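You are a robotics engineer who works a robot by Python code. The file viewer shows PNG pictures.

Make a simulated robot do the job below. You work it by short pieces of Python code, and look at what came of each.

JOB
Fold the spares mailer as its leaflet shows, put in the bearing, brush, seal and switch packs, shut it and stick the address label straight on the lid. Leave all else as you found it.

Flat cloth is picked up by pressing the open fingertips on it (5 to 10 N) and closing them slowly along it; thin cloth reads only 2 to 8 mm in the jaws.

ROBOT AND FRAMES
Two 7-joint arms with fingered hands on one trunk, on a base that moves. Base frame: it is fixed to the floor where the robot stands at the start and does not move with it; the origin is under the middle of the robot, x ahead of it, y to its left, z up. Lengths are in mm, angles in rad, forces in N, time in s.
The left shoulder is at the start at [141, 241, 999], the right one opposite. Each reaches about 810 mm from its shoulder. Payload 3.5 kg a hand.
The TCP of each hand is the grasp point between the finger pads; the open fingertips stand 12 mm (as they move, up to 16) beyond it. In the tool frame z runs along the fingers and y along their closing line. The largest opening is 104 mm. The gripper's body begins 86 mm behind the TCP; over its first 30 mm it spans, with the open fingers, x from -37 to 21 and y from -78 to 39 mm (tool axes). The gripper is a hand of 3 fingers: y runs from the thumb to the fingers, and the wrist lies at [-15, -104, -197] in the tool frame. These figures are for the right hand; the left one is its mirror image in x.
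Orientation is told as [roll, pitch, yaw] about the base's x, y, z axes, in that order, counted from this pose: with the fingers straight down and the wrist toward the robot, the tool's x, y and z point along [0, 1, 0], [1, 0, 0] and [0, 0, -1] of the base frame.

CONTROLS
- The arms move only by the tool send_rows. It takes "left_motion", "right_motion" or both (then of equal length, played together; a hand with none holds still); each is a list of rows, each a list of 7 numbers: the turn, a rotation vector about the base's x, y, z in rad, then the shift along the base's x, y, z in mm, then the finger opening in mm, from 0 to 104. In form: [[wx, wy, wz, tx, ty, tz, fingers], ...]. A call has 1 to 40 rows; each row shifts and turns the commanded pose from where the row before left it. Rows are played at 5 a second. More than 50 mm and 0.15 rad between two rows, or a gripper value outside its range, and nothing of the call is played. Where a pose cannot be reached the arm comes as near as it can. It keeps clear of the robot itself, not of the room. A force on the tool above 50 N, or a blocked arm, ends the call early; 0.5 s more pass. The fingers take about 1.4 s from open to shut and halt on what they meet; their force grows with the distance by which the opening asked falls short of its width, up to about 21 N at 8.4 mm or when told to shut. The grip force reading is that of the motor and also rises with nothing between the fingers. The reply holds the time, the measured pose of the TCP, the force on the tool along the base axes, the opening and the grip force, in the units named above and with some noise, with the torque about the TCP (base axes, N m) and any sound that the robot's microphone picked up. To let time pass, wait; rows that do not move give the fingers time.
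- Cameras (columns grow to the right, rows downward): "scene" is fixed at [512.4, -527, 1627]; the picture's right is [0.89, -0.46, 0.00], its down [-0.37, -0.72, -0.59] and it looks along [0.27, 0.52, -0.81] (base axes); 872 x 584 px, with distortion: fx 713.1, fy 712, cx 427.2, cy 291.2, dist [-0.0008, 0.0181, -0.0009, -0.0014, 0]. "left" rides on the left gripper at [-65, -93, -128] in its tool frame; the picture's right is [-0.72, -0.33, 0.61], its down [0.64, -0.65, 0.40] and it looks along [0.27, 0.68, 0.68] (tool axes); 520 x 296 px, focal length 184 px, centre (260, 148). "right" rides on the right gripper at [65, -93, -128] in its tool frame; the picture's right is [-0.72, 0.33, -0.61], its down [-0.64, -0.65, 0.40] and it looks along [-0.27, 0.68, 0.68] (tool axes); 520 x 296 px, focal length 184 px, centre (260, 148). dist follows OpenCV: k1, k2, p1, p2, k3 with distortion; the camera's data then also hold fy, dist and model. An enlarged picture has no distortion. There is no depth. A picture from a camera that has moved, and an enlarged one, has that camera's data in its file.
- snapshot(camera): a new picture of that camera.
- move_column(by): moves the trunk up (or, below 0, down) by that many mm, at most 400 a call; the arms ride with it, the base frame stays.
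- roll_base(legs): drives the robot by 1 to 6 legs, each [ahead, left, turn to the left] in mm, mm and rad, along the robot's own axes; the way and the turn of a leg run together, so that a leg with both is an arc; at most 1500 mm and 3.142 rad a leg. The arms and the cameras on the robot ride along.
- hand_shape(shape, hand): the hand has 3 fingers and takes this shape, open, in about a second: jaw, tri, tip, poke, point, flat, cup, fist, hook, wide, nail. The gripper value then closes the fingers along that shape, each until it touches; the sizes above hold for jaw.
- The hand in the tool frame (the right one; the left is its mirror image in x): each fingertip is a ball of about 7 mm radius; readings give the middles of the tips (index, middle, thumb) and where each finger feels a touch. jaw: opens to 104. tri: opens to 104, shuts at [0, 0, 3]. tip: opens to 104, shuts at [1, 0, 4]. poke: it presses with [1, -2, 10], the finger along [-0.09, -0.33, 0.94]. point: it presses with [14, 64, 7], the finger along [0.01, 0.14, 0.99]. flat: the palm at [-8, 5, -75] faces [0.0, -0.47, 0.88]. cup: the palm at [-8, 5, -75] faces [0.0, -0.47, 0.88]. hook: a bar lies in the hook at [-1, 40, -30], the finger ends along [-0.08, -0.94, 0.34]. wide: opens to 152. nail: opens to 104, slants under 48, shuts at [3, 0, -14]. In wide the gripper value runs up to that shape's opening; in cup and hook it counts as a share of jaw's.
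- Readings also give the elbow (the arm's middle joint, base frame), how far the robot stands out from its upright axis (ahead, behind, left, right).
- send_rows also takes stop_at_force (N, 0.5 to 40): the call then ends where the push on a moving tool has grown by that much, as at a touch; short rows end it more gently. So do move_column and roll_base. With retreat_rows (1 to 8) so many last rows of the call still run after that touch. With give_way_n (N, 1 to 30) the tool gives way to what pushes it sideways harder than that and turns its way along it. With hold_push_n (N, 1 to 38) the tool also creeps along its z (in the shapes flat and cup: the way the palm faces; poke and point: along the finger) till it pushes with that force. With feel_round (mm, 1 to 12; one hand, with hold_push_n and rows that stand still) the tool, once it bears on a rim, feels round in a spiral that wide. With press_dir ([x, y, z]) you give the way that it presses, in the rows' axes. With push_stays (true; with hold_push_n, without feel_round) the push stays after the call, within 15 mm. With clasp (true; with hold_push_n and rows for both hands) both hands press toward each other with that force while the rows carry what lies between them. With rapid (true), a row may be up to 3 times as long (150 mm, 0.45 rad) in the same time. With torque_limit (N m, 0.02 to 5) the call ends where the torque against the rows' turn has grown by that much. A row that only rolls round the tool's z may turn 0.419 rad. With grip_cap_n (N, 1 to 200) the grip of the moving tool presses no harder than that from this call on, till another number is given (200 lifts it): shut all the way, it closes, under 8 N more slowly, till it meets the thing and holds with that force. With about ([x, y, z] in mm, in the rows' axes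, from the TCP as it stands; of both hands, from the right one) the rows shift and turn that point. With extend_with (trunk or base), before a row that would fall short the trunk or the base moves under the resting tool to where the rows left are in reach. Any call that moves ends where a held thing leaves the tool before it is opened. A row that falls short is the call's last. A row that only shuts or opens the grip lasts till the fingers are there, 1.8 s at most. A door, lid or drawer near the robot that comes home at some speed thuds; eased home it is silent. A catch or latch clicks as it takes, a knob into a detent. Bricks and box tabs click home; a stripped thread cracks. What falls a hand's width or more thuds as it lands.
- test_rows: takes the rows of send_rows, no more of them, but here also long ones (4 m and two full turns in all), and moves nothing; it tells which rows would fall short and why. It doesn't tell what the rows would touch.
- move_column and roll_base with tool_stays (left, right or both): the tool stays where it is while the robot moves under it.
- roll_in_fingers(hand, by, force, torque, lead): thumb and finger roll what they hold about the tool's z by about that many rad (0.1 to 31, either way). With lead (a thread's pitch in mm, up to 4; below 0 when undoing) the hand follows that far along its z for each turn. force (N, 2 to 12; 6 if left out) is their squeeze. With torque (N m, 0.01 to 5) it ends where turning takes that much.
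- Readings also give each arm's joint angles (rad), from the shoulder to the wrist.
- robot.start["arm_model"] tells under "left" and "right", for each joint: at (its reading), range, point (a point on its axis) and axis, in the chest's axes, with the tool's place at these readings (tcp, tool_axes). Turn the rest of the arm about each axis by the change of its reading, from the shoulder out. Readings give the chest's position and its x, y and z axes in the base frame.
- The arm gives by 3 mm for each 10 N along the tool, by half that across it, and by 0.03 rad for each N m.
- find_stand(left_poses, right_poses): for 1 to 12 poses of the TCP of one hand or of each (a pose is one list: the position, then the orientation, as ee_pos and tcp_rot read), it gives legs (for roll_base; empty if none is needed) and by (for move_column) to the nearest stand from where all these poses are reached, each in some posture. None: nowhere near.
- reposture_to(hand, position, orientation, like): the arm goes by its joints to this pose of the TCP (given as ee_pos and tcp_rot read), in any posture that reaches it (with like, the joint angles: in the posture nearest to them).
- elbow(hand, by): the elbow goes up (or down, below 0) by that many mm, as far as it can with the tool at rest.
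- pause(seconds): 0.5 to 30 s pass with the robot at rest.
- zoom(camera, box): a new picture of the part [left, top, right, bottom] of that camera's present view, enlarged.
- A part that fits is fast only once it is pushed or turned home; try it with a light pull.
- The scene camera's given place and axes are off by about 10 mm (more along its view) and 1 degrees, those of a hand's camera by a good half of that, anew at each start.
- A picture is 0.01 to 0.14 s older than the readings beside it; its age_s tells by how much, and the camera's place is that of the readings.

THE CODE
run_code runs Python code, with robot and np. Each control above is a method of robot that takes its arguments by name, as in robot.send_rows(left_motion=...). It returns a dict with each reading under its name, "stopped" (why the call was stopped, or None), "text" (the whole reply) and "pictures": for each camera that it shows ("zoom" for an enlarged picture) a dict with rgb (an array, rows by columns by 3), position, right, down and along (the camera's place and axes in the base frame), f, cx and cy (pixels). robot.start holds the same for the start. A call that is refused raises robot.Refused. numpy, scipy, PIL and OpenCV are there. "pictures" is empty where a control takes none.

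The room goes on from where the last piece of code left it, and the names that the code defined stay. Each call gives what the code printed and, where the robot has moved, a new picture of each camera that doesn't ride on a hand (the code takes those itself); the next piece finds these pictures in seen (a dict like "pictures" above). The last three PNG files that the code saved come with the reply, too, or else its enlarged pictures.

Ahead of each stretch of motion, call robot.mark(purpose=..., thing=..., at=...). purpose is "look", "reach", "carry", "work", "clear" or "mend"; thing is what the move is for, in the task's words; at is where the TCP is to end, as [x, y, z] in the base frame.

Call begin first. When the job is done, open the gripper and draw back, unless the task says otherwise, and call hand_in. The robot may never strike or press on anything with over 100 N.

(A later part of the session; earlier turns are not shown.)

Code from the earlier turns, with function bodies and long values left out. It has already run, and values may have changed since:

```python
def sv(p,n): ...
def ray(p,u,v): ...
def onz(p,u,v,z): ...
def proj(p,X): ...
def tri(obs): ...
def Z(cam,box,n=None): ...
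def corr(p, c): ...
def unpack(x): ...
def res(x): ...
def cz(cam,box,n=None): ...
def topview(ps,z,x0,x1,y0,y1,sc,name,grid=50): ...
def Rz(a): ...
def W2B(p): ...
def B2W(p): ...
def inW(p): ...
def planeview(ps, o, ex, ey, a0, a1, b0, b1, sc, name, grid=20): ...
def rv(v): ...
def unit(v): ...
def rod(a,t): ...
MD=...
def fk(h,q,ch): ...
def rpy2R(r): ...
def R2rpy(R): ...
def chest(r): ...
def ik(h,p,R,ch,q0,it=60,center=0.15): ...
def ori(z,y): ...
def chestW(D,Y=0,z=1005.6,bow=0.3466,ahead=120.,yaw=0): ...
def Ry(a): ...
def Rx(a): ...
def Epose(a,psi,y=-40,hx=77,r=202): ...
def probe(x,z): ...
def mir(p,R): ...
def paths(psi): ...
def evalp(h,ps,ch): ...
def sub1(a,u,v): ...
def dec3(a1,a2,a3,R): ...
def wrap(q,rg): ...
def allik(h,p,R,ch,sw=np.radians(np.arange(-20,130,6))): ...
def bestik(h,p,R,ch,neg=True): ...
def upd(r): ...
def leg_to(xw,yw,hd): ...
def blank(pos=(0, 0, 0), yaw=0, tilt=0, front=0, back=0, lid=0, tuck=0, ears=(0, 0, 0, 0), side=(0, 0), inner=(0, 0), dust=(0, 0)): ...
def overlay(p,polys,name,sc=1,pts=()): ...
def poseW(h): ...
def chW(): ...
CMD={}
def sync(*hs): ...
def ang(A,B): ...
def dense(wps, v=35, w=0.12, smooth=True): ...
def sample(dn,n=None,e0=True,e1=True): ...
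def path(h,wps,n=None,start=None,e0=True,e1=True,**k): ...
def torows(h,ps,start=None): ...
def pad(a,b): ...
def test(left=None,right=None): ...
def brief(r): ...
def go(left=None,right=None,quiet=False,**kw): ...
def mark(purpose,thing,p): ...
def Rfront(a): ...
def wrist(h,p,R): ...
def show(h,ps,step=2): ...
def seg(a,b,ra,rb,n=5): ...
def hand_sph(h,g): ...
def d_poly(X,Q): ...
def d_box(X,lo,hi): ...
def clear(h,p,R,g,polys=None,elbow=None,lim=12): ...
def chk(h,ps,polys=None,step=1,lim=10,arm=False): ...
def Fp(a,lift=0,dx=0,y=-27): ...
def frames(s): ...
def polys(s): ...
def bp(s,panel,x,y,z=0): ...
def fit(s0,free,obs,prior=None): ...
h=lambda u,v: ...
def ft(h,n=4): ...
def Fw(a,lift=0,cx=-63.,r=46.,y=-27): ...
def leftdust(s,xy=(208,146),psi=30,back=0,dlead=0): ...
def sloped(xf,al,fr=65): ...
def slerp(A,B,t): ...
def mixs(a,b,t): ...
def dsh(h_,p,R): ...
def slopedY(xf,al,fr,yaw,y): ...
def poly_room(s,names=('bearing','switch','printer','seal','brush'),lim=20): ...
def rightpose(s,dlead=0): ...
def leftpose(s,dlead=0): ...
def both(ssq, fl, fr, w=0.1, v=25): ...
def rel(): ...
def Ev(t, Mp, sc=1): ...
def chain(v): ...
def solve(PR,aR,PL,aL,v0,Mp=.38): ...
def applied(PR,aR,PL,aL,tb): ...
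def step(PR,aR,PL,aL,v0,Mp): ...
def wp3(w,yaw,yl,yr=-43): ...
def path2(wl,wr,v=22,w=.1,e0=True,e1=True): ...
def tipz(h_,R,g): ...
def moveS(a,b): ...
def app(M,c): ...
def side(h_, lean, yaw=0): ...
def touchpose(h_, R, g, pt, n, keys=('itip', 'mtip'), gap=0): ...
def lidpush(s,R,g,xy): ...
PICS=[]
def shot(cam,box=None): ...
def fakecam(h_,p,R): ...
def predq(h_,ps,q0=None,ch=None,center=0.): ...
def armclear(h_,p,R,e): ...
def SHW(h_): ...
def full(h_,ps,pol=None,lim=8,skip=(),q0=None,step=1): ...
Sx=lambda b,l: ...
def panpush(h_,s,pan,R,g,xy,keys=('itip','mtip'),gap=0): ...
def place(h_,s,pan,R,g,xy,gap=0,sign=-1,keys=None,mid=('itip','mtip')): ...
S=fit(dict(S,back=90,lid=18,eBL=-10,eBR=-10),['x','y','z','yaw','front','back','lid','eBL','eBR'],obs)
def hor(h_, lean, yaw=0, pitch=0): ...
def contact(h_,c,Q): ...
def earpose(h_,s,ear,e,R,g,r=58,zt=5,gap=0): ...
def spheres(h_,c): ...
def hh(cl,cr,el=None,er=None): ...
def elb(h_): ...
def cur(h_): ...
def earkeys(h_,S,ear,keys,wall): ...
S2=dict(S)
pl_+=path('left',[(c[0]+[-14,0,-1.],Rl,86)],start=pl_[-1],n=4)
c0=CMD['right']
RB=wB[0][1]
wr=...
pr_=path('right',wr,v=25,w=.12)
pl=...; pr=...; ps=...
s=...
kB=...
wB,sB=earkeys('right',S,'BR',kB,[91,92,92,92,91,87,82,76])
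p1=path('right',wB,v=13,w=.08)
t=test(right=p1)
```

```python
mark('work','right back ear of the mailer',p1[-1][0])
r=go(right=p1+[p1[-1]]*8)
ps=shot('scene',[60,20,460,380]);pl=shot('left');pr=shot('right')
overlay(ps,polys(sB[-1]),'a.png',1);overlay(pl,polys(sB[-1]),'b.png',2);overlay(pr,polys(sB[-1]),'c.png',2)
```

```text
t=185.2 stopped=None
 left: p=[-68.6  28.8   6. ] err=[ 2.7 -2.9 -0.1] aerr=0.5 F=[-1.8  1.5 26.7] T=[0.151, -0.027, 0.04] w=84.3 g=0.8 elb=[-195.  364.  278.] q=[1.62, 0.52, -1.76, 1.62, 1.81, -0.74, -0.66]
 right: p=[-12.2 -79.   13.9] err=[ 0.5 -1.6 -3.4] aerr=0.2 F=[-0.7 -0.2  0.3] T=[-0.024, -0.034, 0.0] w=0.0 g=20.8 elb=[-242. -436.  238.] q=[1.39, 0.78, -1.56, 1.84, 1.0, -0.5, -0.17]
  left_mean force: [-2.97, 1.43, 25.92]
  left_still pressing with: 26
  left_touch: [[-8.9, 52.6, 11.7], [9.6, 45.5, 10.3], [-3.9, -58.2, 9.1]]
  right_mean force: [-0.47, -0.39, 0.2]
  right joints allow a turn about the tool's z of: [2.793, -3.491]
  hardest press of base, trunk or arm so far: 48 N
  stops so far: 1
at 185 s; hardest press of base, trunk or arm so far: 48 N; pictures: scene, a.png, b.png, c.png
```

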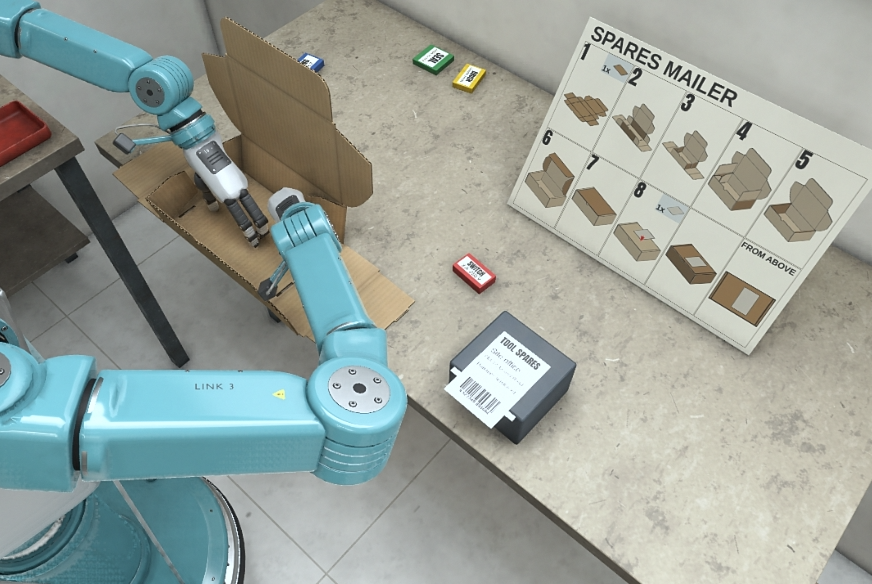

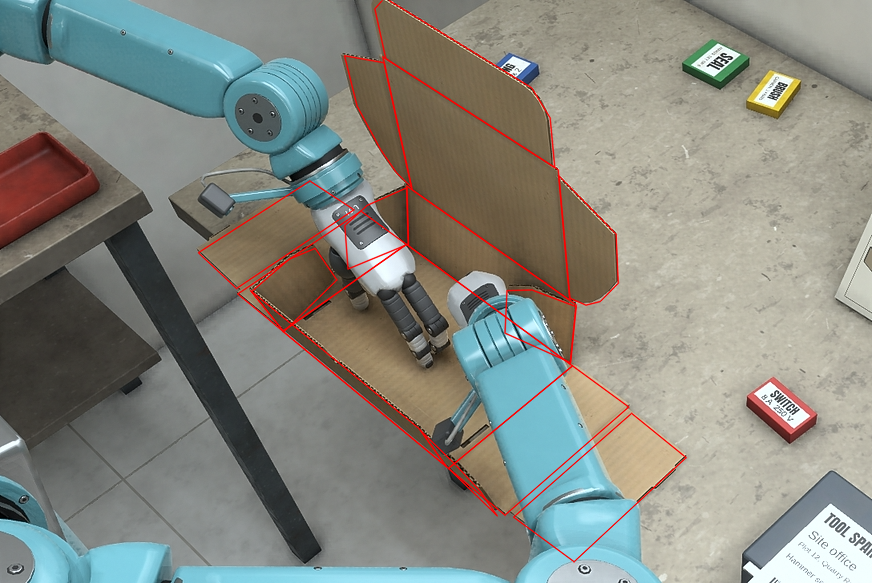

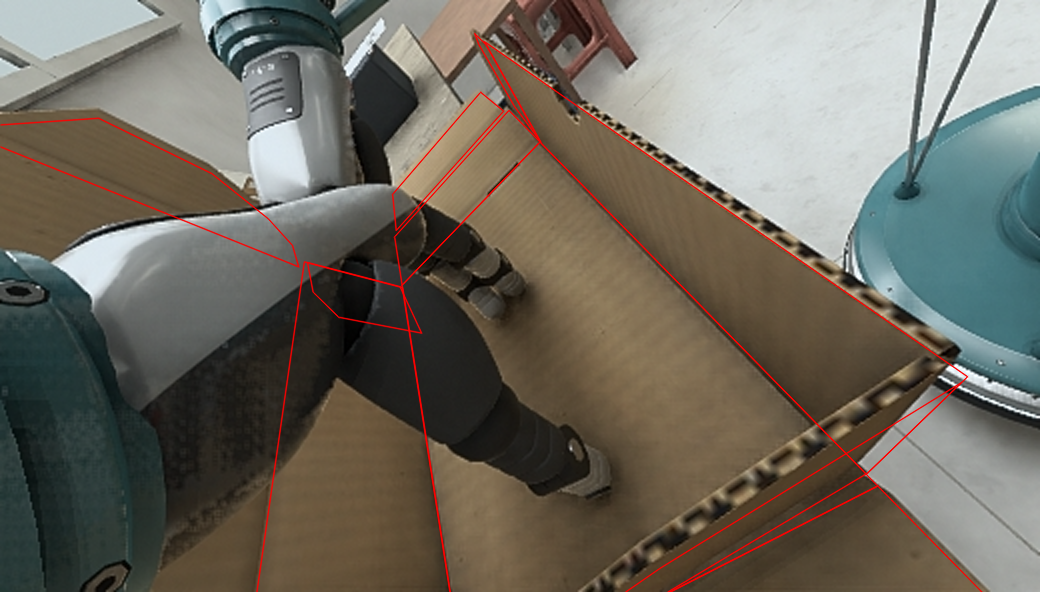

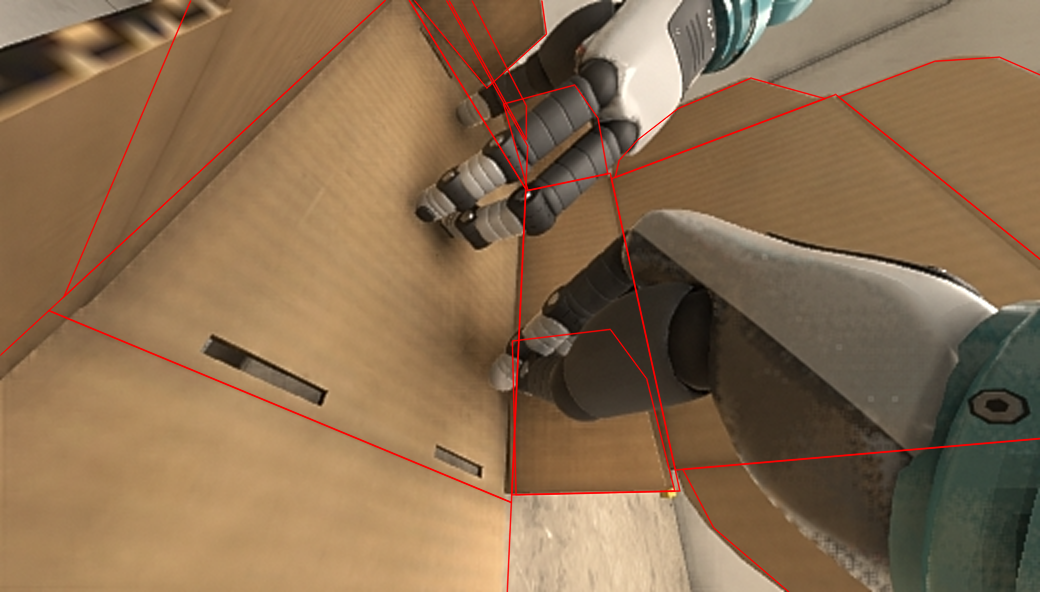

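```python
S.update(back=76,eBR=90,eFR=-4)
CMD['right']=(CMD['right'][0]+[0,-.7,-1.5],CMD['right'][1],0)
kF=[(-6,16,2,-9,60),(10,19,0,-13,60),(35,21,-2,-13,59),(60,21,-4,-5,57),(90,19,-5,4,50),(120,13,-5,9,52),(142,9,-4,12,54),(166,8,-3,13,55)]
wF,sF=earkeys('right',S,'FR',kF,[82,88,92,93,92,90,84,78])
for c,s2 in zip(wF,sF): print(c[0].round(),dsh('right',c[0],c[1]),contact('right',c,polys(s2)['earFR'])[:1],hh(cur('left'),c),[x for x in clear('right',*c,polys(s2),None,22) if x[2] not in('earFR','table','sideR','base','innerR')][:4])
w1=[(np.array([-33,-95,19.]),hor('right',8,17,-19),0,12),(np.array([-48,-124,30.]),hor('right',12,15,-14),0,14),(np.array([-68,-152,68.]),hor('right',13,12,-10),0),
    (np.array([-125,-180,92.]),hor('right',14,6,-8),0),(np.array([-180,-184,74.]),wF[0][1],0),(wF[0][0]+[-9,0,2],wF[0][1],0)]
p1=path('right',w1,v=28,w=.1);p2=path('right',wF,start=p1[-1],v=13,w=.08)
o=full('right',p1,polys(S),lim=12,skip=('table','innerR','earBR','sideR','base'))
o=full('right',p2,polys(S),lim=12,skip=('table','innerR','earFR','sideR','base'),q0=o[-1][0])
t=test(right=p1+p2);print(t)
```

```text
[-169. -186.   18.] 329 [(-0.1, 'middle', [-161.0, -165.0, 57.0])] (156, 'middle', 'middle') []
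[-147. -190.   18.] 351 [(-0.1, 'mtip', [-136.0, -183.0, 19.0])] (151, 'middle', 'middle') []
[-118. -186.   18.] 384 [(-0.4, 'middle', [-114.0, -167.0, 59.0])] (134, 'middle', 'middle') []
[ -99. -175.   18.] 420 [(-0.4, 'middle', [-91.0, -156.0, 58.0])] (116, 'middle', 'middle') []
[ -88. -151.   18.] 447 [(-0.3, 'middle', [-74.0, -130.0, 56.0])] (87, 'middle', 'middle') [(22, 'middle', 'earBR')]
[ -86. -117.   18.] 454 [(-0.2, 'middle', [-69.0, -92.0, 52.0])] (48, 'middle', 'middle') [(17, 'mtip', 'earBR'), (21, 'middle', 'earBR')]
[-96. -95.  17.] 449 [(-0.2, 'itip', [-103.0, -88.0, 17.0])] (28, 'middle', 'middle') []
[-113.  -79.   18.] 433 [(-0.0, 'itip', [-120.0, -71.0, 17.0])] (26, 'index', 'middle') [(12, 'itip', 'front'), (17, 'index', 'front'), (17, 'ttip', 'front')]
right 15 rows; arm clearance (105, 'label') at 14 joint margin 0.25 end elbow [-374. -529.  281.] q [1.3, 1.3, -1.6, 2.2, 2.1, -0.5, -1.3]
   12 [-180. -185.   64.] 0 [(10, 'mtip', 'earFR')]
   13 [-179. -186.   37.] 0 [(9, 'middle', 'earFR'), (10, 'mtip', 'earFR')]
   14 [-178. -186.   20.] 0 [(8, 'middle', 'earFR'), (12, 'mtip', 'earFR')]
right 17 rows; arm clearance (49, 'printer') at 6 joint margin 0.37 end elbow [-221. -416.  268.] q [1.6, 0.7, -1.7, 1.7, 2.2, -0.9, -0.9]
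   16 [-113.  -79.   18.] 0 [(12, 'itip', 'front')]
every row is in reach
right fingertips at the last pose, as now bent (base frame): [[562.0, 117.0, 803.0], [571.0, 134.0, 797.0], [568.0, 127.0, 803.0]]
at 188 s; hardest press of base, trunk or arm so far: 48 N; pictures: scene
```

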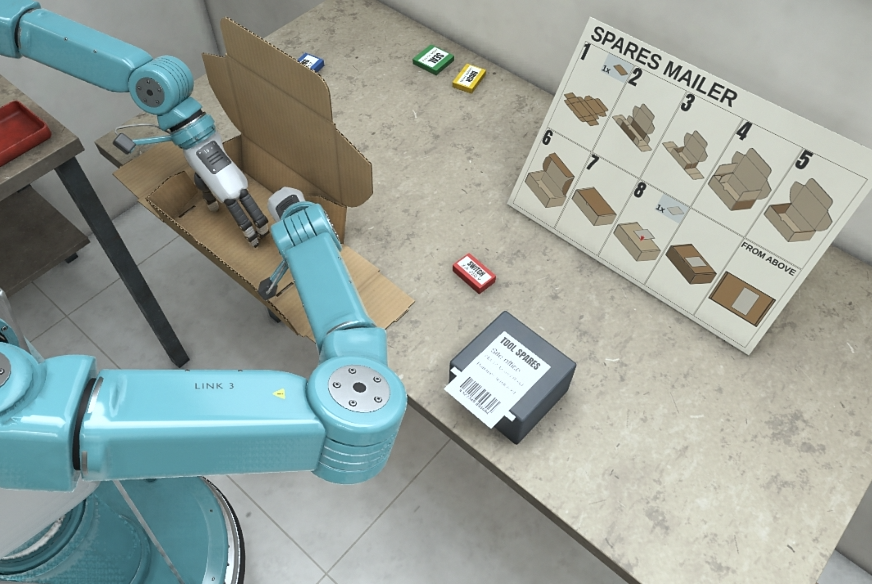

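```python
mark('reach','right front ear of the mailer',p1[-1][0])
r=go(right=p1)
ps=shot('scene',[60,20,460,380]);pl=shot('left');pr=shot('right')
overlay(ps,polys(S),'a.png',1);overlay(pl,polys(S),'b.png',2);overlay(pr,polys(S),'c.png',2)
```

```text
t=191.0 stopped=None
 left: p=[-68.5  28.8   6. ] err=[ 2.8 -2.9 -0.1] aerr=0.5 F=[-2.1  1.3 25.4] T=[0.119, -0.025, 0.03] w=84.4 g=0.5 elb=[-195.  364.  278.] q=[1.62, 0.52, -1.76, 1.62, 1.81, -0.74, -0.66]
 right: p=[-176.7 -185.2   18. ] err=[ 0.9  0.7 -1.9] aerr=0.2 F=[-0.4 -0.9  0. ] T=[0.022, 0.002, 0.02] w=0.0 g=20.9 elb=[-369. -527.  285.] q=[1.32, 1.32, -1.62, 2.16, 2.07, -0.54, -1.32]
  left_still pressing with: 26
  left_touch: [[-9.4, 53.0, 11.7], [8.8, 45.1, 10.7], [-4.2, -58.4, 8.8]]
  right joints allow a turn about the tool's z of: [0.349, -3.665]
  hardest press of base, trunk or arm so far: 48 N
  stops so far: 1
at 191 s; hardest press of base, trunk or arm so far: 48 N; pictures: scene, a.png, b.png, c.png
```

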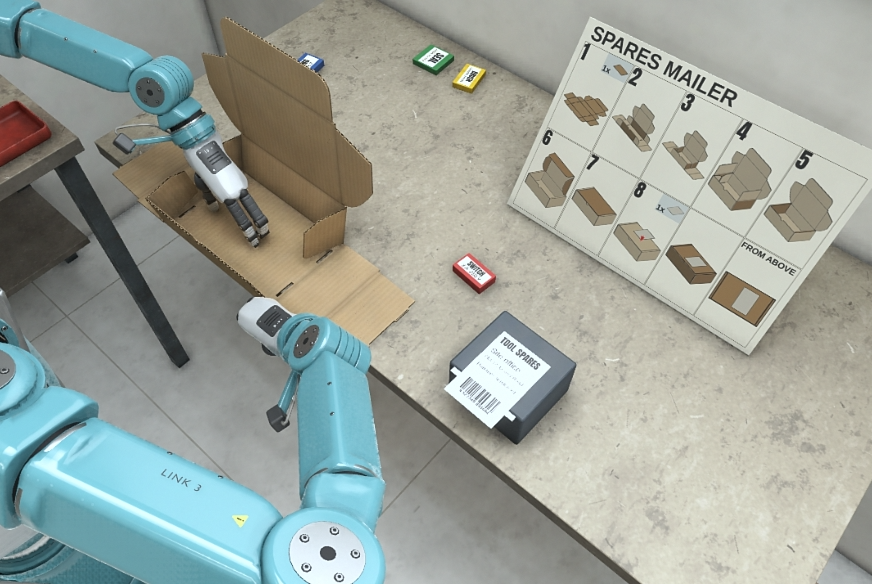

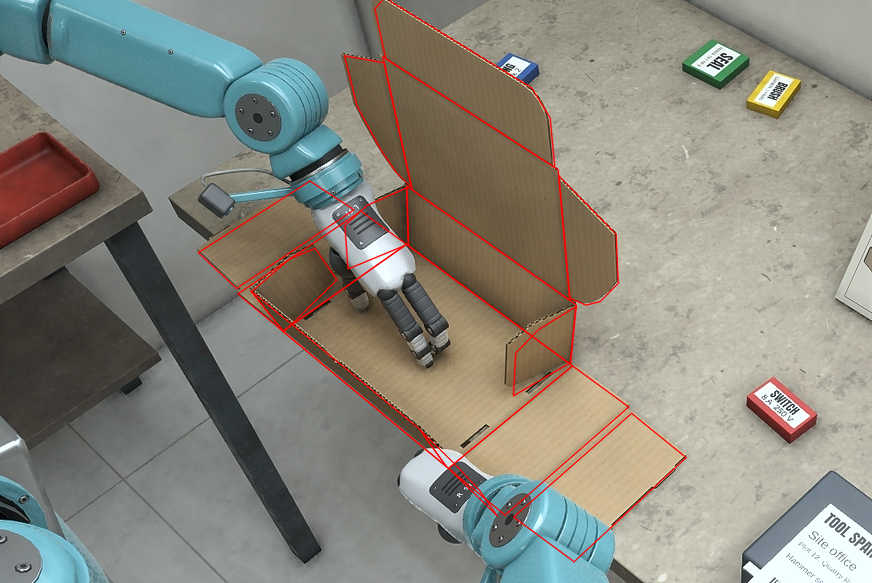

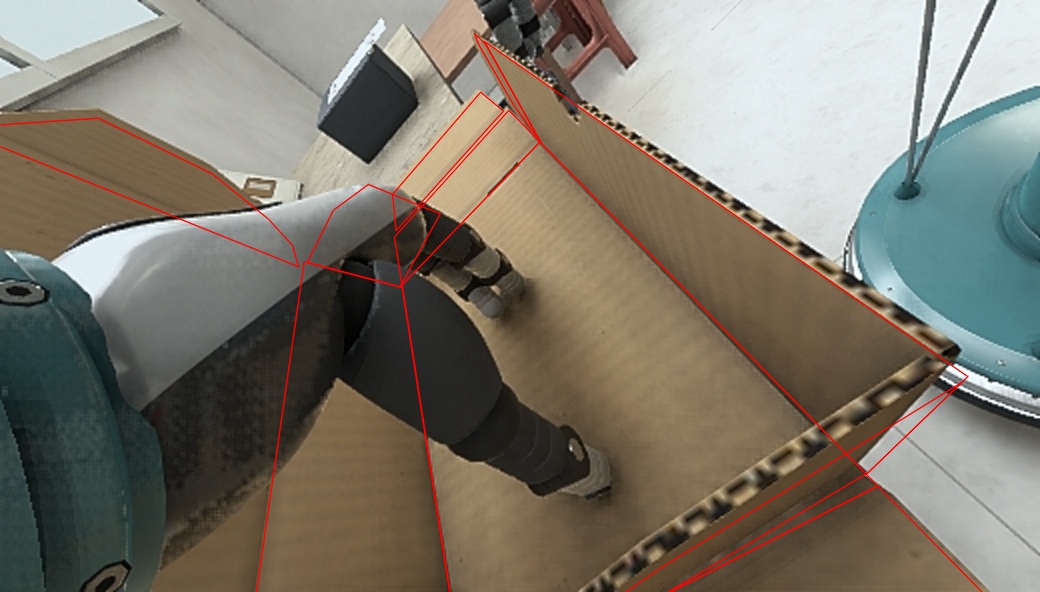

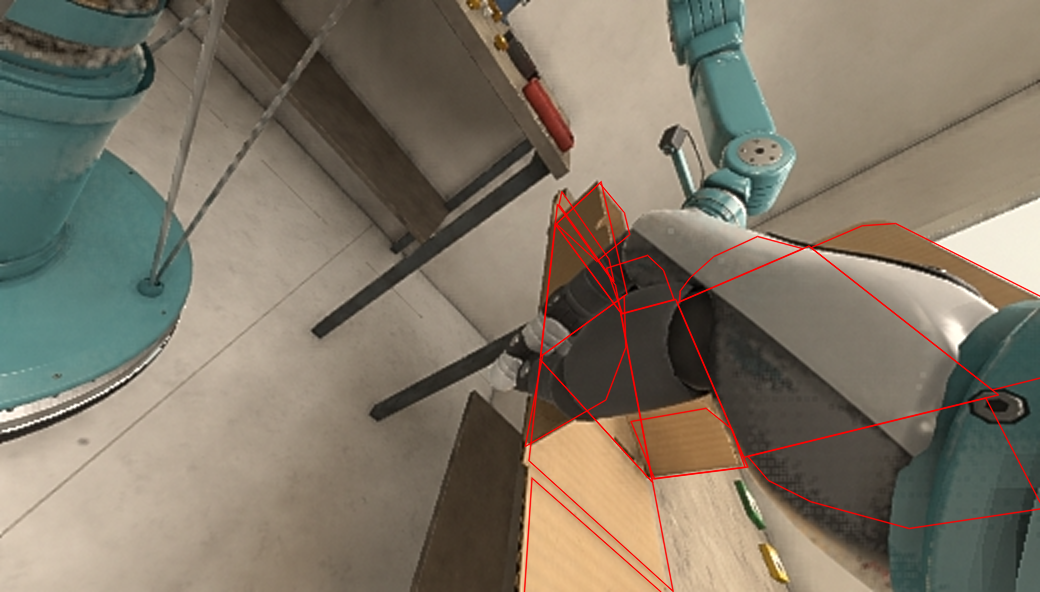

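```python
S.update(eBR=99)
mark('work','right front ear of the mailer',p2[-1][0])
p2=path('right',wF,v=13,w=.08)
r=go(right=p2+[p2[-1]]*7)
ps=shot('scene',[60,20,460,380]);pl=shot('left');pr=shot('right')
s=dict(sF[-1]);s['eBR']=99
overlay(ps,polys(s),'a.png',1);overlay(pl,polys(s),'b.png',2);overlay(pr,polys(s),'c.png',2)
```

```text
t=196.1 stopped=None
 left: p=[-68.5  28.7   5.9] err=[ 2.7 -3.  -0.2] aerr=0.5 F=[-2.5  1.4 25.4] T=[0.143, -0.046, 0.03] w=84.4 g=0.5 elb=[-193.  365.  277.] q=[1.62, 0.52, -1.76, 1.63, 1.81, -0.74, -0.65]
 right: p=[-112.7  -78.    16. ] err=[ 0.6  0.6 -1.8] aerr=0.1 F=[ 1.5 -0.8  0.3] T=[-0.037, 0.015, 0.02] w=0.0 g=20.8 elb=[-220. -412.  267.] q=[1.56, 0.7, -1.73, 1.65, 2.19, -0.86, -0.95]
  left_mean force: [-2.72, 1.2, 26.15]
  left_still pressing with: 26
  left_touch: [[-7.7, 52.8, 11.0], [9.1, 45.3, 11.1], [-3.6, -58.6, 9.7]]
  right_mean force: [0.69, -0.33, -0.05]
  right joints allow a turn about the tool's z of: [0.524, -2.443]
  hardest press of base, trunk or arm so far: 48 N
  stops so far: 1
at 197 s; hardest press of base, trunk or arm so far: 48 N; pictures: scene, a.png, b.png, c.png
```

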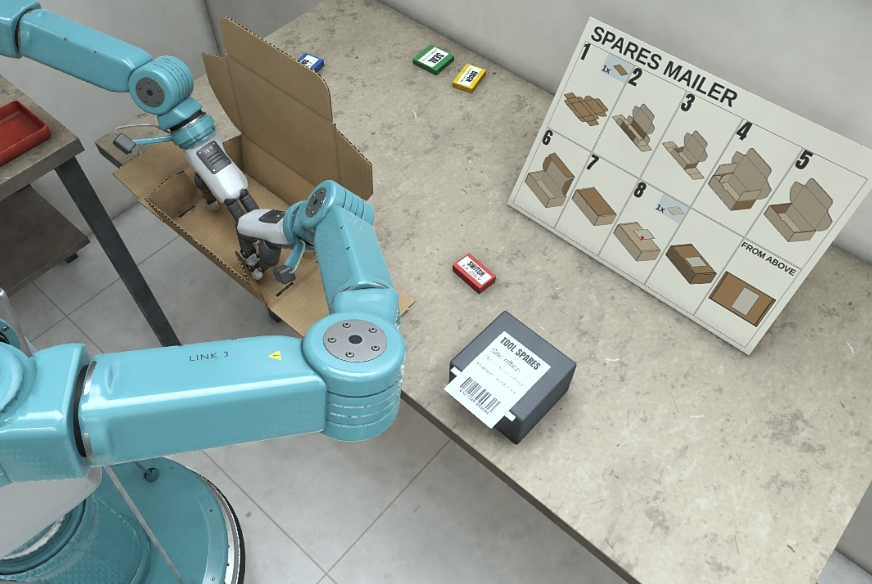

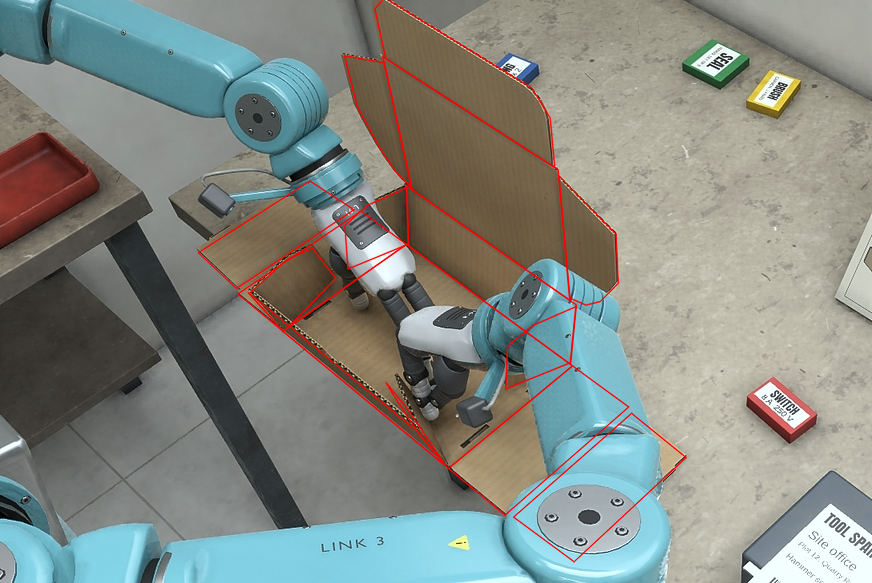

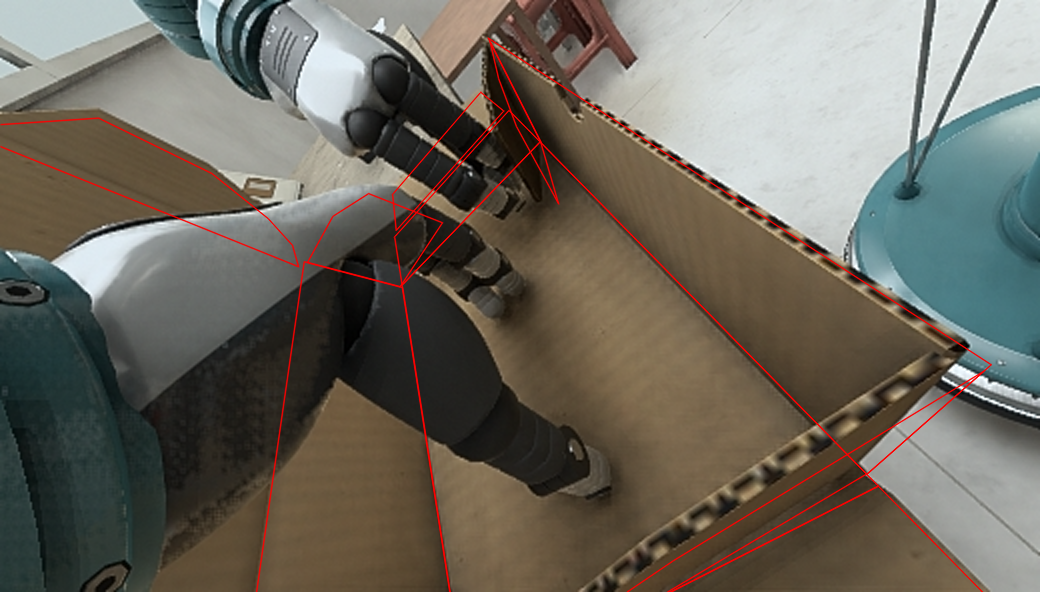

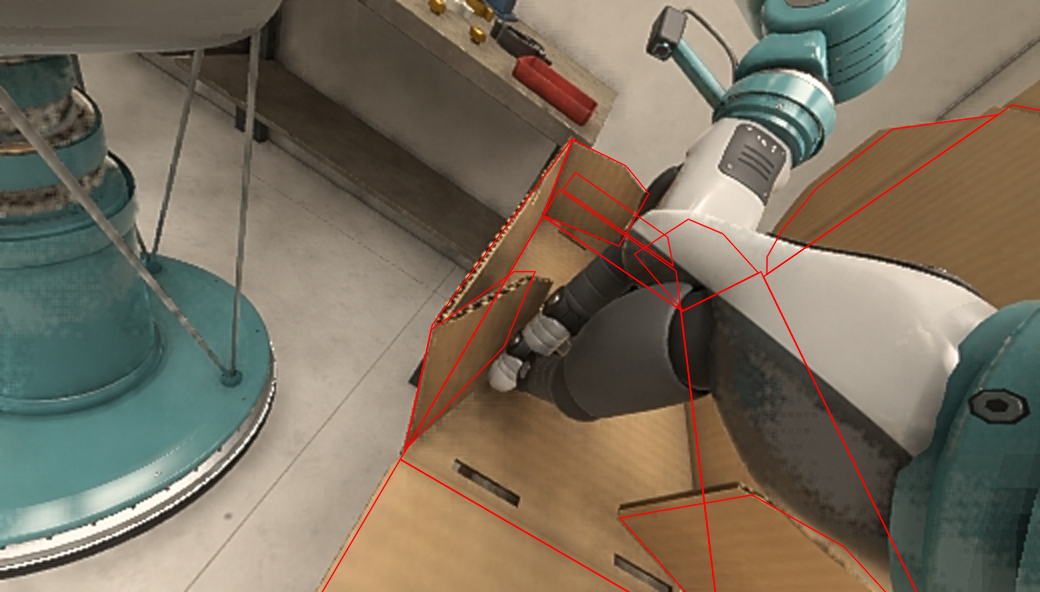

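```python
c=CMD['right'];c2=(c[0]+np.array([-5,1,0]),c[1],0)
r=go(right=path('right',[c2],n=2)+[c2]*5,quiet=True)
ps=shot('scene');pz=shot('scene',[330,330,520,480])
old=[p for t,cam,p in PICS if cam=='right' and abs(t-191)<.6][-1]
E={'edge':np.array([[-107,-600,-6],[-107,355,-6.]])}
overlay(ps,E,'a.png',1.5);overlay(pz,E,'b.png',1)
E={'edge':np.array([[-107,-270,-6],[-107,-100,-6.]]),'b':polys(S)['innerR']}
ps0=[p for t,cam,p in PICS if cam=='scene' and abs(t-191)<.6][-1];overlay(ps0,E,'c.png',1.5)
```

```text
at 200 s; hardest press of base, trunk or arm so far: 48 N; pictures: scene, a.png, b.png, c.png
```

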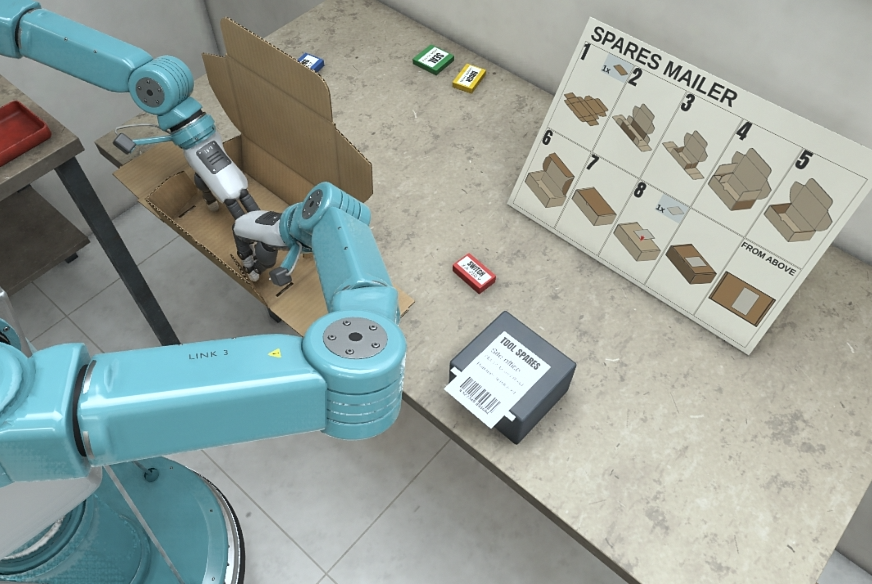

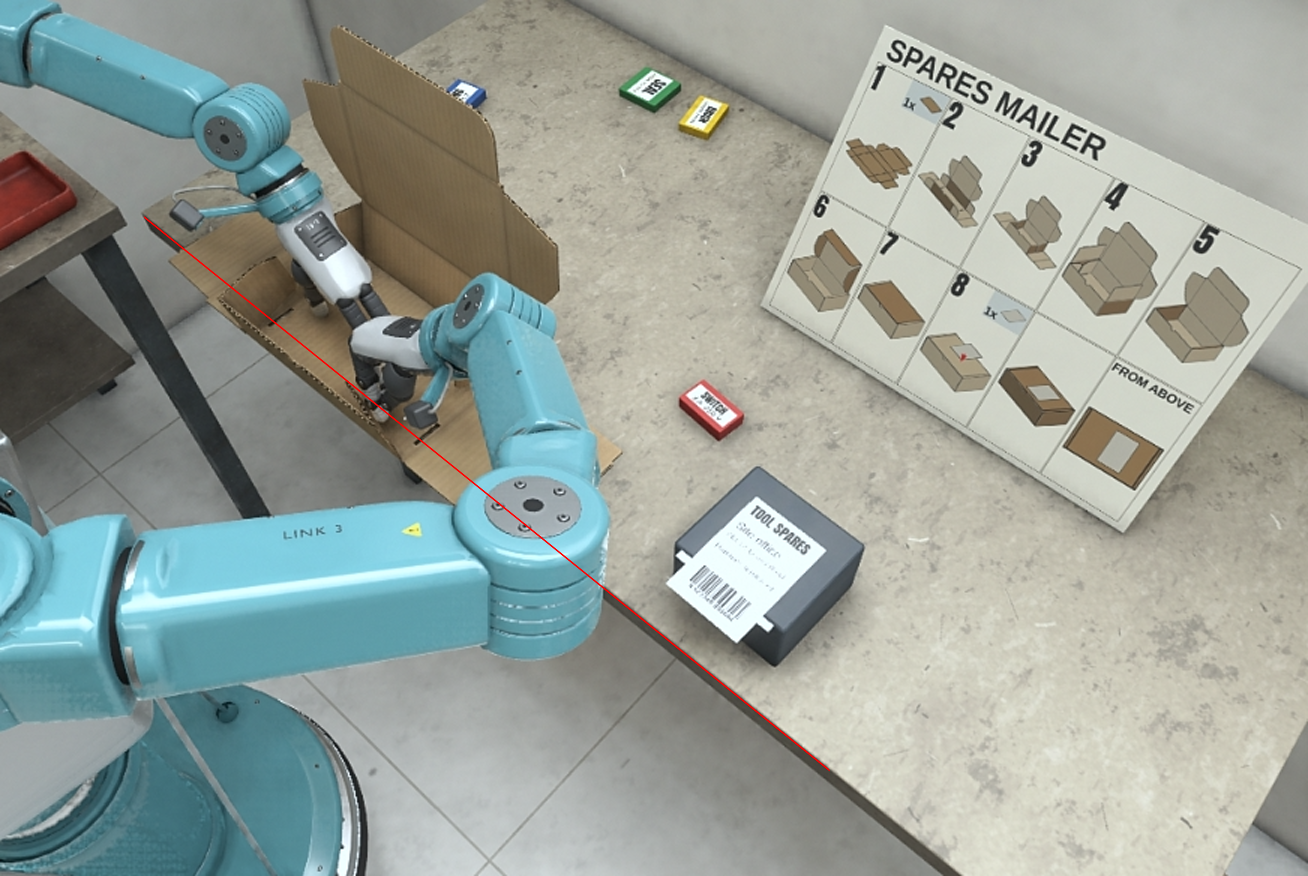

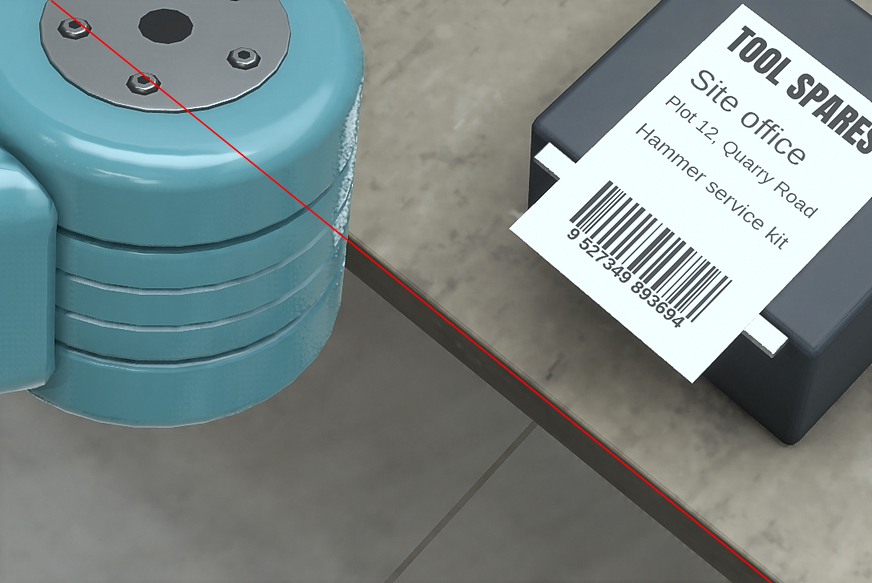

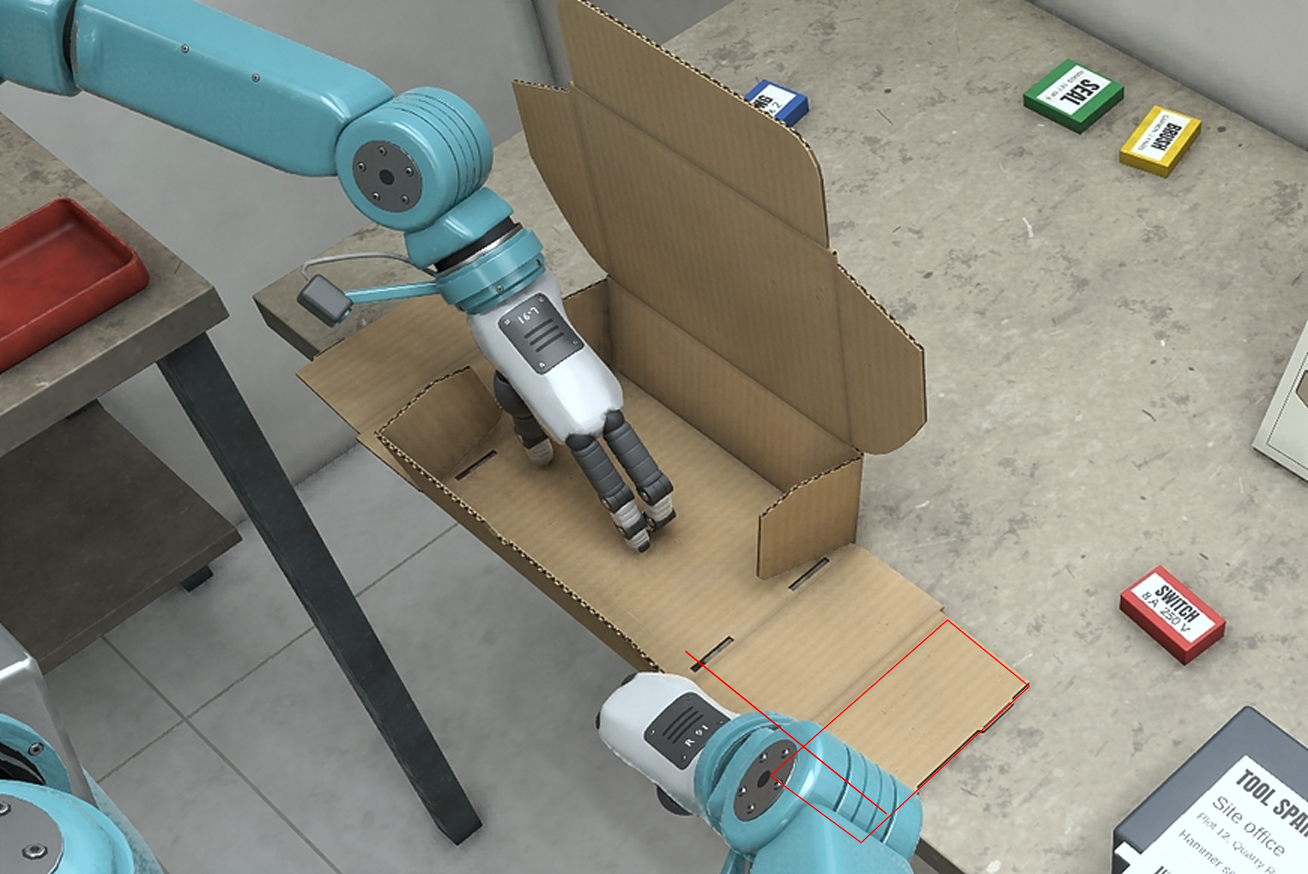

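```python
S.update(eFR=92,front=79)
def sidepose(h_,S,phi,i,lean,yaw,pitch,g,xb,d,gap=0,mid=('mtip',),keys=None):
    n='L' if h_=='left' else 'R';sy=1 if n=='L' else -1
    s2=dict(S);s2['s'+n]=phi;s2['i'+n]=i;R=hor(h_,lean,yaw,pitch)
    return place(h_,s2,'inner'+n,R,g,(xb,sy*(200+d)),gap=gap,mid=mid,keys=keys),s2
Su=dict(S);Su['front']=90
k1=[(0,0,8,0,-60,0,-64.5,50),(15,6,11,0,-58,0,-63.5,50),(35,8,16,0,-54,0,-61,50),(60,8,24,0,-46,0,-58,50),(88,6,31,0,-32,0,-52,50)]
wS=[];sS=[]
for k in k1:
    c,s2=sidepose('right',Su,*k);wS.append(c);sS.append(s2);P=polys(s2)
    print(k[:2],c[0].round(1),dsh('right',c[0],c[1]),contact('right',c,P['innerR']),[x for x in clear('right',*c,P,None,22) if x[2] not in('innerR',)][:4])
s2=dict(S);s2['front']=93.5;Rn=hor('right',8,2,-22);cn=place('right',s2,'front',Rn,0,(-77-56,-100),mid=('mtip',));print(cn[0],contact('right',cn,polys(s2)['front']))
wa=[(np.array([-98,-95,19.]),hor('right',9,-4,12),0,12),(np.array([-87,-122,22.]),hor('right',13,-4,8),0,14),(np.array([-100,-165,34.]),hor('right',13,-2,0),0),
    (np.array([-148,-172,48.]),hor('right',11,0,-11),0),(np.array([-182,-140,56.]),hor('right',9,2,-19),0),(cn[0]+[-17,-3,0],Rn,0)]
pa=path('right',wa,v=25,w=.1);pn=path('right',[cn],start=pa[-1],n=3)
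c0=wS[0]
wb=[(cn[0]+[-14,-8,0],Rn,0),(np.array([-178,-190,25.]),hor('right',8,1,-42),0),(c0[0]+[-24,4,-4],c0[1],0),(c0[0]+[0,0,-5],c0[1],0,12)]
pb=path('right',wb,start=pn[-1],v=25,w=.1);pc=path('right',wS,start=pb[-1],v=16,w=.08)
o=full('right',pa,polys(S),lim=10,skip=('table','base','sideR'))
o=full('right',pn+pb,polys(Su),lim=10,skip=('front',),q0=o[-1][0])
o=full('right',pc,None,lim=12,q0=o[-1][0])
print(test(right=pa+pn+pb+pc))
```

```text
(0, 0) [-132.8 -261.   -26.6] 341 [(-0.1, 'middle', [-137.0, -245.0, -11.0]), (4.7, 'middle', [-146.0, -240.0, -5.0])] [(10, 'mtip', 'table'), (14, 'ttip', 'table'), (19, 'itip', 'table')]
(15, 6) [-131.7 -261.3   10.6] 325 [(-0.3, 'middle', [-136.0, -246.0, 26.0]), (4.2, 'middle', [-145.0, -241.0, 33.0])] [(17, 'ttip', 'table'), (21, 'itip', 'table')]
(35, 8) [-129.2 -246.5   54.2] 311 [(-0.2, 'middle', [-134.0, -233.0, 71.0]), (1.9, 'middle', [-143.0, -229.0, 79.0])] []
(60, 8) [-126.5 -207.5   97.3] 309 [(-0.3, 'middle', [-138.0, -193.0, 125.0]), (2.0, 'middle', [-130.0, -196.0, 116.0])] []
(88, 6) [-121.5 -140.5  120.5] 321 [(-0.2, 'middle', [-121.0, -131.0, 140.0]), (0.8, 'itip', [-127.0, -133.0, 118.0])] []
[-153.9 -110.6   50.9] [(-0.3, 'mtip', [-142.0, -104.0, 52.0]), (5.1, 'middle', [-147.0, -95.0, 66.0])]
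right 13 rows; arm clearance (92, 'printer') at 5 joint margin 0.06 end elbow [-317. -504.  281.] q [1.5, 1.1, -1.7, 2.4, 1.0, -0.5, -0.2]
   0 [-113.  -80.   18.] 0 [(-11, 'thumb', 'earFR')]
   1 [-104.  -87.   18.] 0 [(-15, 'thumb', 'earFR')]
   2 [-97. -96.  19.] 0 [(-11, 'thumb', 'earFR'), (7, 'ttip', 'earFR')]
   3 [ -91. -107.   20.] 0 [(-6, 'thumb', 'earFR'), (-4, 'ttip', 'earFR')]
   4 [ -87. -120.   22.] 0 [(-3, 'itip', 'earFR'), (-2, 'index', 'earFR'), (-2, 'mtip', 'earFR'), (-1, 'ttip', 'earFR')]
   5 [ -90. -143.   26.] 0 [(-9, 'middle', 'earFR'), (3, 'index', 'earFR'), (8, 'itip', 'earFR'), (8, 'mtip', 'earFR')]
   11 [-178. -125.   54.] 0 [(9, 'mtip', 'earFR'), (9, 'mtip', 'front')]
   12 [-171. -114.   51.] 0 [(2, 'mtip', 'front'), (4, 'middle', 'front'), (9, 'mtip', 'earFR')]
right 15 rows; arm clearance (134, 'label') at 14 joint margin 0.02 end elbow [-430. -536.  260.] q [0.6, 1.4, -1.3, 2.1, -2.2, -0.3, 1.9]
   1 [-158. -111.   51.] 0 [(10, 'mtip', 'earFR')]
   2 [-154. -111.   51.] 0 [(6, 'ttip', 'earFR'), (9, 'mtip', 'earFR')]
   13 [-139. -261.  -32.] 0 [(8, 'middle', 'innerR')]
   14 [-133. -261.  -32.] 0 [(4, 'middle', 'innerR')]
right 15 rows; arm clearance (119, 'label') at 6 joint margin 0.0 end elbow [-324. -497.  411.] q [2.5, 1.1, -2.6, 2.2, -2.5, -0.5, 3.0]
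   0 [-133. -261.  -24.] 0 [(10, 'mtip', 'table')]
   1 [-132. -261.   -8.] 0 [(11, 'mtip', 'table')]
every row is in reach
right fingertips at the last pose, as now bent (base frame): [[579.0, 58.0, 902.0], [586.0, 74.0, 912.0], [582.0, 65.0, 910.0]]
at 202 s; hardest press of base, trunk or arm so far: 48 N; pictures: scene
```

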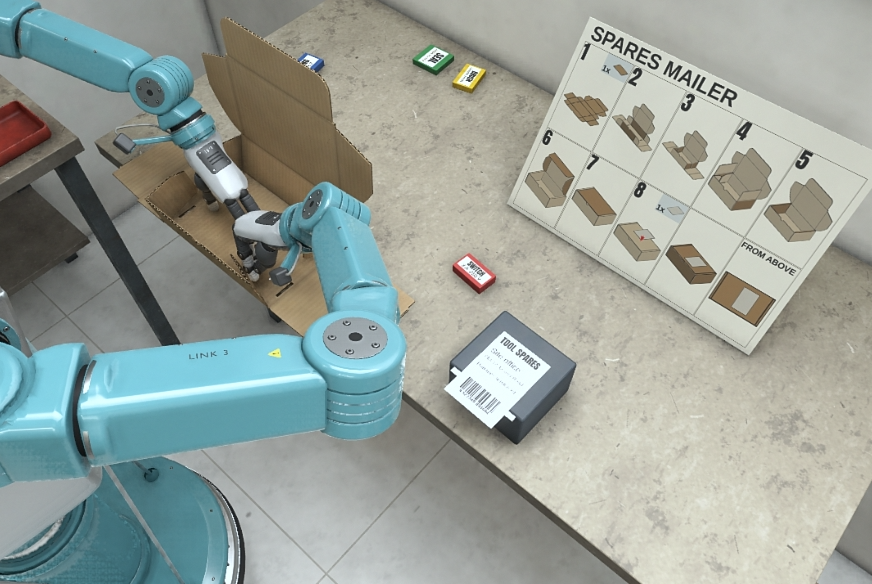

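```python
print(MD['right']['rg'].round(2).tolist())
def rollpose(h_,S,i,lean,yaw,pitch,g,xb,d,phi=90):
    return sidepose(h_,S,phi,i,lean,yaw,pitch,g,xb,d,mid=('itip','mtip'),keys=('itip','mtip','index','middle'))
k2=[(30,35,0,-16,25,-36,54),(60,35,0,-6,52,-24,55),(90,20,0,-2,56,-16,55),(135,2,0,0,46,-12,53),(178,0,0,0,12,-12,48)]
w2=[rollpose('right',Su,*k)[0] for k in k2]
qa=predq('right',pa+pn)[-1][0]
def trial(o0,o1,o2,o3,om,verbose=False):
    ks=[(0,0,*o0,0,-64.5,50),(35,8,*o1,0,-61,50),(60,8,*o2,0,-58,50),(88,6,*o3,0,-52,50)]
    ws=[sidepose('right',Su,*k)[0] for k in ks];c0=ws[0]
    wb=[(cn[0]+[-14,-8,0],Rn,0),(np.array([-178,-190,25.]),hor('right',*om),0),(c0[0]+[-24,4,-4],c0[1],0),(c0[0]+[0,0,-5],c0[1],0)]
    ps_=path('right',wb+ws+w2,start=pn[-1],v=28,w=.12);o=predq('right',ps_,qa);Q=np.array([q for q,e in o]);rg=MD['right']['rg']
    if verbose:
        for c,(q,e) in zip(ps_,o): print(c[0].round(),q.round(1).tolist(),e.round())
    return round(np.minimum(Q-rg[:,0],rg[:,1]-Q)[3:].min(),2),round(Q[:,5].max(),2),round(np.abs(np.diff(Q,axis=0)).max(),2),Q[-1].round(1).tolist(),Q[:,4].min().round(1),Q[:,4].max().round(1)
for o0,o1,o2,o3,om in [((0,25,-45),(10,25,-42),(22,20,-36),(31,10,-25),(2,16,-34)),((-10,15,-50),(5,20,-45),(20,20,-38),(31,10,-25),(-2,12,-36)),((-15,0,-50),(0,10,-45),(18,15,-38),(31,10,-25),(-5,4,-36)),((5,40,-40),(12,35,-40),(22,25,-35),(31,10,-25),(5,22,-32)),((30,0,-45),(32,0,-42),(34,0,-35),(34,0,-22),(22,0,-30))]:
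    print(o0,trial(o0,o1,o2,o3,om))
```

```text
[[-1.15, 2.97], [-0.4, 2.57], [-2.57, 2.57], [0.03, 2.51], [-2.86, 2.86], [-2.01, 2.01], [-3.0, 3.0]]
(0, 25, -45) (np.float64(0.0), np.float64(-0.18), np.float64(0.74), [2.5, 0.2, -2.6, 2.1, -1.9, -0.5, 3.0], np.float64(-2.9), np.float64(1.0))
(-10, 15, -50) (np.float64(0.0), np.float64(-0.17), np.float64(0.78), [2.5, 0.2, -2.6, 2.1, -1.9, -0.5, 3.0], np.float64(-2.8), np.float64(1.0))
(-15, 0, -50) (np.float64(0.0), np.float64(0.73), np.float64(0.33), [1.8, 0.8, -1.9, 1.7, -1.1, 0.7, 2.3], np.float64(-1.1), np.float64(1.0))
(5, 40, -40) (np.float64(0.0), np.float64(-0.16), np.float64(0.93), [2.5, 0.2, -2.6, 2.1, -1.9, -0.5, 3.0], np.float64(-2.8), np.float64(1.0))
(30, 0, -45) (np.float64(0.0), np.float64(-0.25), np.float64(0.89), [1.5, 0.8, -1.5, 1.7, 1.8, -1.0, -0.8], np.float64(1.0), np.float64(2.9))
at 202 s; hardest press of base, trunk or arm so far: 48 N; pictures: none, as the robot has not moved
```

```python
def elbq(h_,q,by,ch=None):
    ch=ch or chW();q=np.array(q,float);p0,R0_,Ps,As=fk(h_,q,ch);z0=Ps[3][2]
    for k in range(300):
        pp,RR,Ps,As=fk(h_,q,ch);J=np.vstack([np.cross(As,pp-Ps).T/300,As.T]);n=np.linalg.svd(J)[2][-1]
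        dz=sum(np.cross(As[j],Ps[3]-Ps[j])[2]*n[j] for j in range(3));e=z0+by-Ps[3][2]
        if abs(e)<1: break
        q=q+n*np.clip(e/dz,-.03,.03);q=predq(h_,[(p0,R0_,0)],q,ch)[0][0]
    return q
qa0=predq('right',pa+pn)[-1][0]
cands=[((15,0,-50),(20,0,-46),(27,0,-38),(32,0,-24),(10,0,-34)),((20,-20,-52),(24,-16,-47),(30,-10,-38),(33,-4,-24),(14,-10,-34)),((15,-30,-55),(22,-22,-50),(30,-12,-38),(33,-4,-24),(12,-15,-36))]
for by in(0,-60,-110):
    qa=elbq('right',qa0,by) if by else qa0;print(by,qa.round(2).tolist())
    for cc in cands: print('   ',cc[0],[np.round(v,2).tolist() for v in trial(*cc)])
```

```text
0 [1.55, 1.1, -1.74, 2.37, 1.02, -0.53, -0.26]
    (15, 0, -50) [0.0, 0.67, 0.62, [2.2, 0.5, -2.6, 1.7, -0.1, 0.4, 1.5], -0.2, 1.4]
    (20, -20, -52) [0.03, -0.34, 0.57, [2.1, 0.6, -2.3, 1.7, 2.4, -0.5, -1.1], 1.0, 2.8]
    (15, -30, -55) [0.0, -0.33, 0.39, [2.1, 0.6, -2.3, 1.7, 2.5, -0.5, -1.2], 1.0, 2.9]
-60 [1.06, 1.08, -1.19, 2.37, 1.1, -0.74, -0.45]
    (15, 0, -50) [0.0, -0.09, 1.12, [1.3, 0.8, -1.2, 1.7, 1.6, -1.1, -0.7], 1.1, 2.9]
    (20, -20, -52) [0.18, -0.41, 0.47, [1.6, 0.8, -1.7, 1.7, 1.9, -0.9, -0.8], 1.1, 2.5]
    (15, -30, -55) [0.13, -0.39, 0.33, [1.6, 0.8, -1.7, 1.7, 1.9, -0.9, -0.8], 1.1, 2.5]
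-110 [0.74, 0.97, -0.82, 2.37, 1.12, -0.93, -0.58]
    (15, 0, -50) [0.11, -0.13, 0.86, [1.2, 0.7, -1.2, 1.7, 1.6, -1.1, -0.7], 1.1, 2.7]
    (20, -20, -52) [0.18, -0.46, 0.44, [1.3, 0.8, -1.3, 1.7, 1.7, -1.1, -0.7], 1.1, 2.4]
    (15, -30, -55) [0.13, -0.45, 0.3, [1.3, 0.8, -1.3, 1.7, 1.7, -1.1, -0.7], 1.1, 2.3]
at 202 s; hardest press of base, trunk or arm so far: 48 N; pictures: none, as the robot has not moved
```

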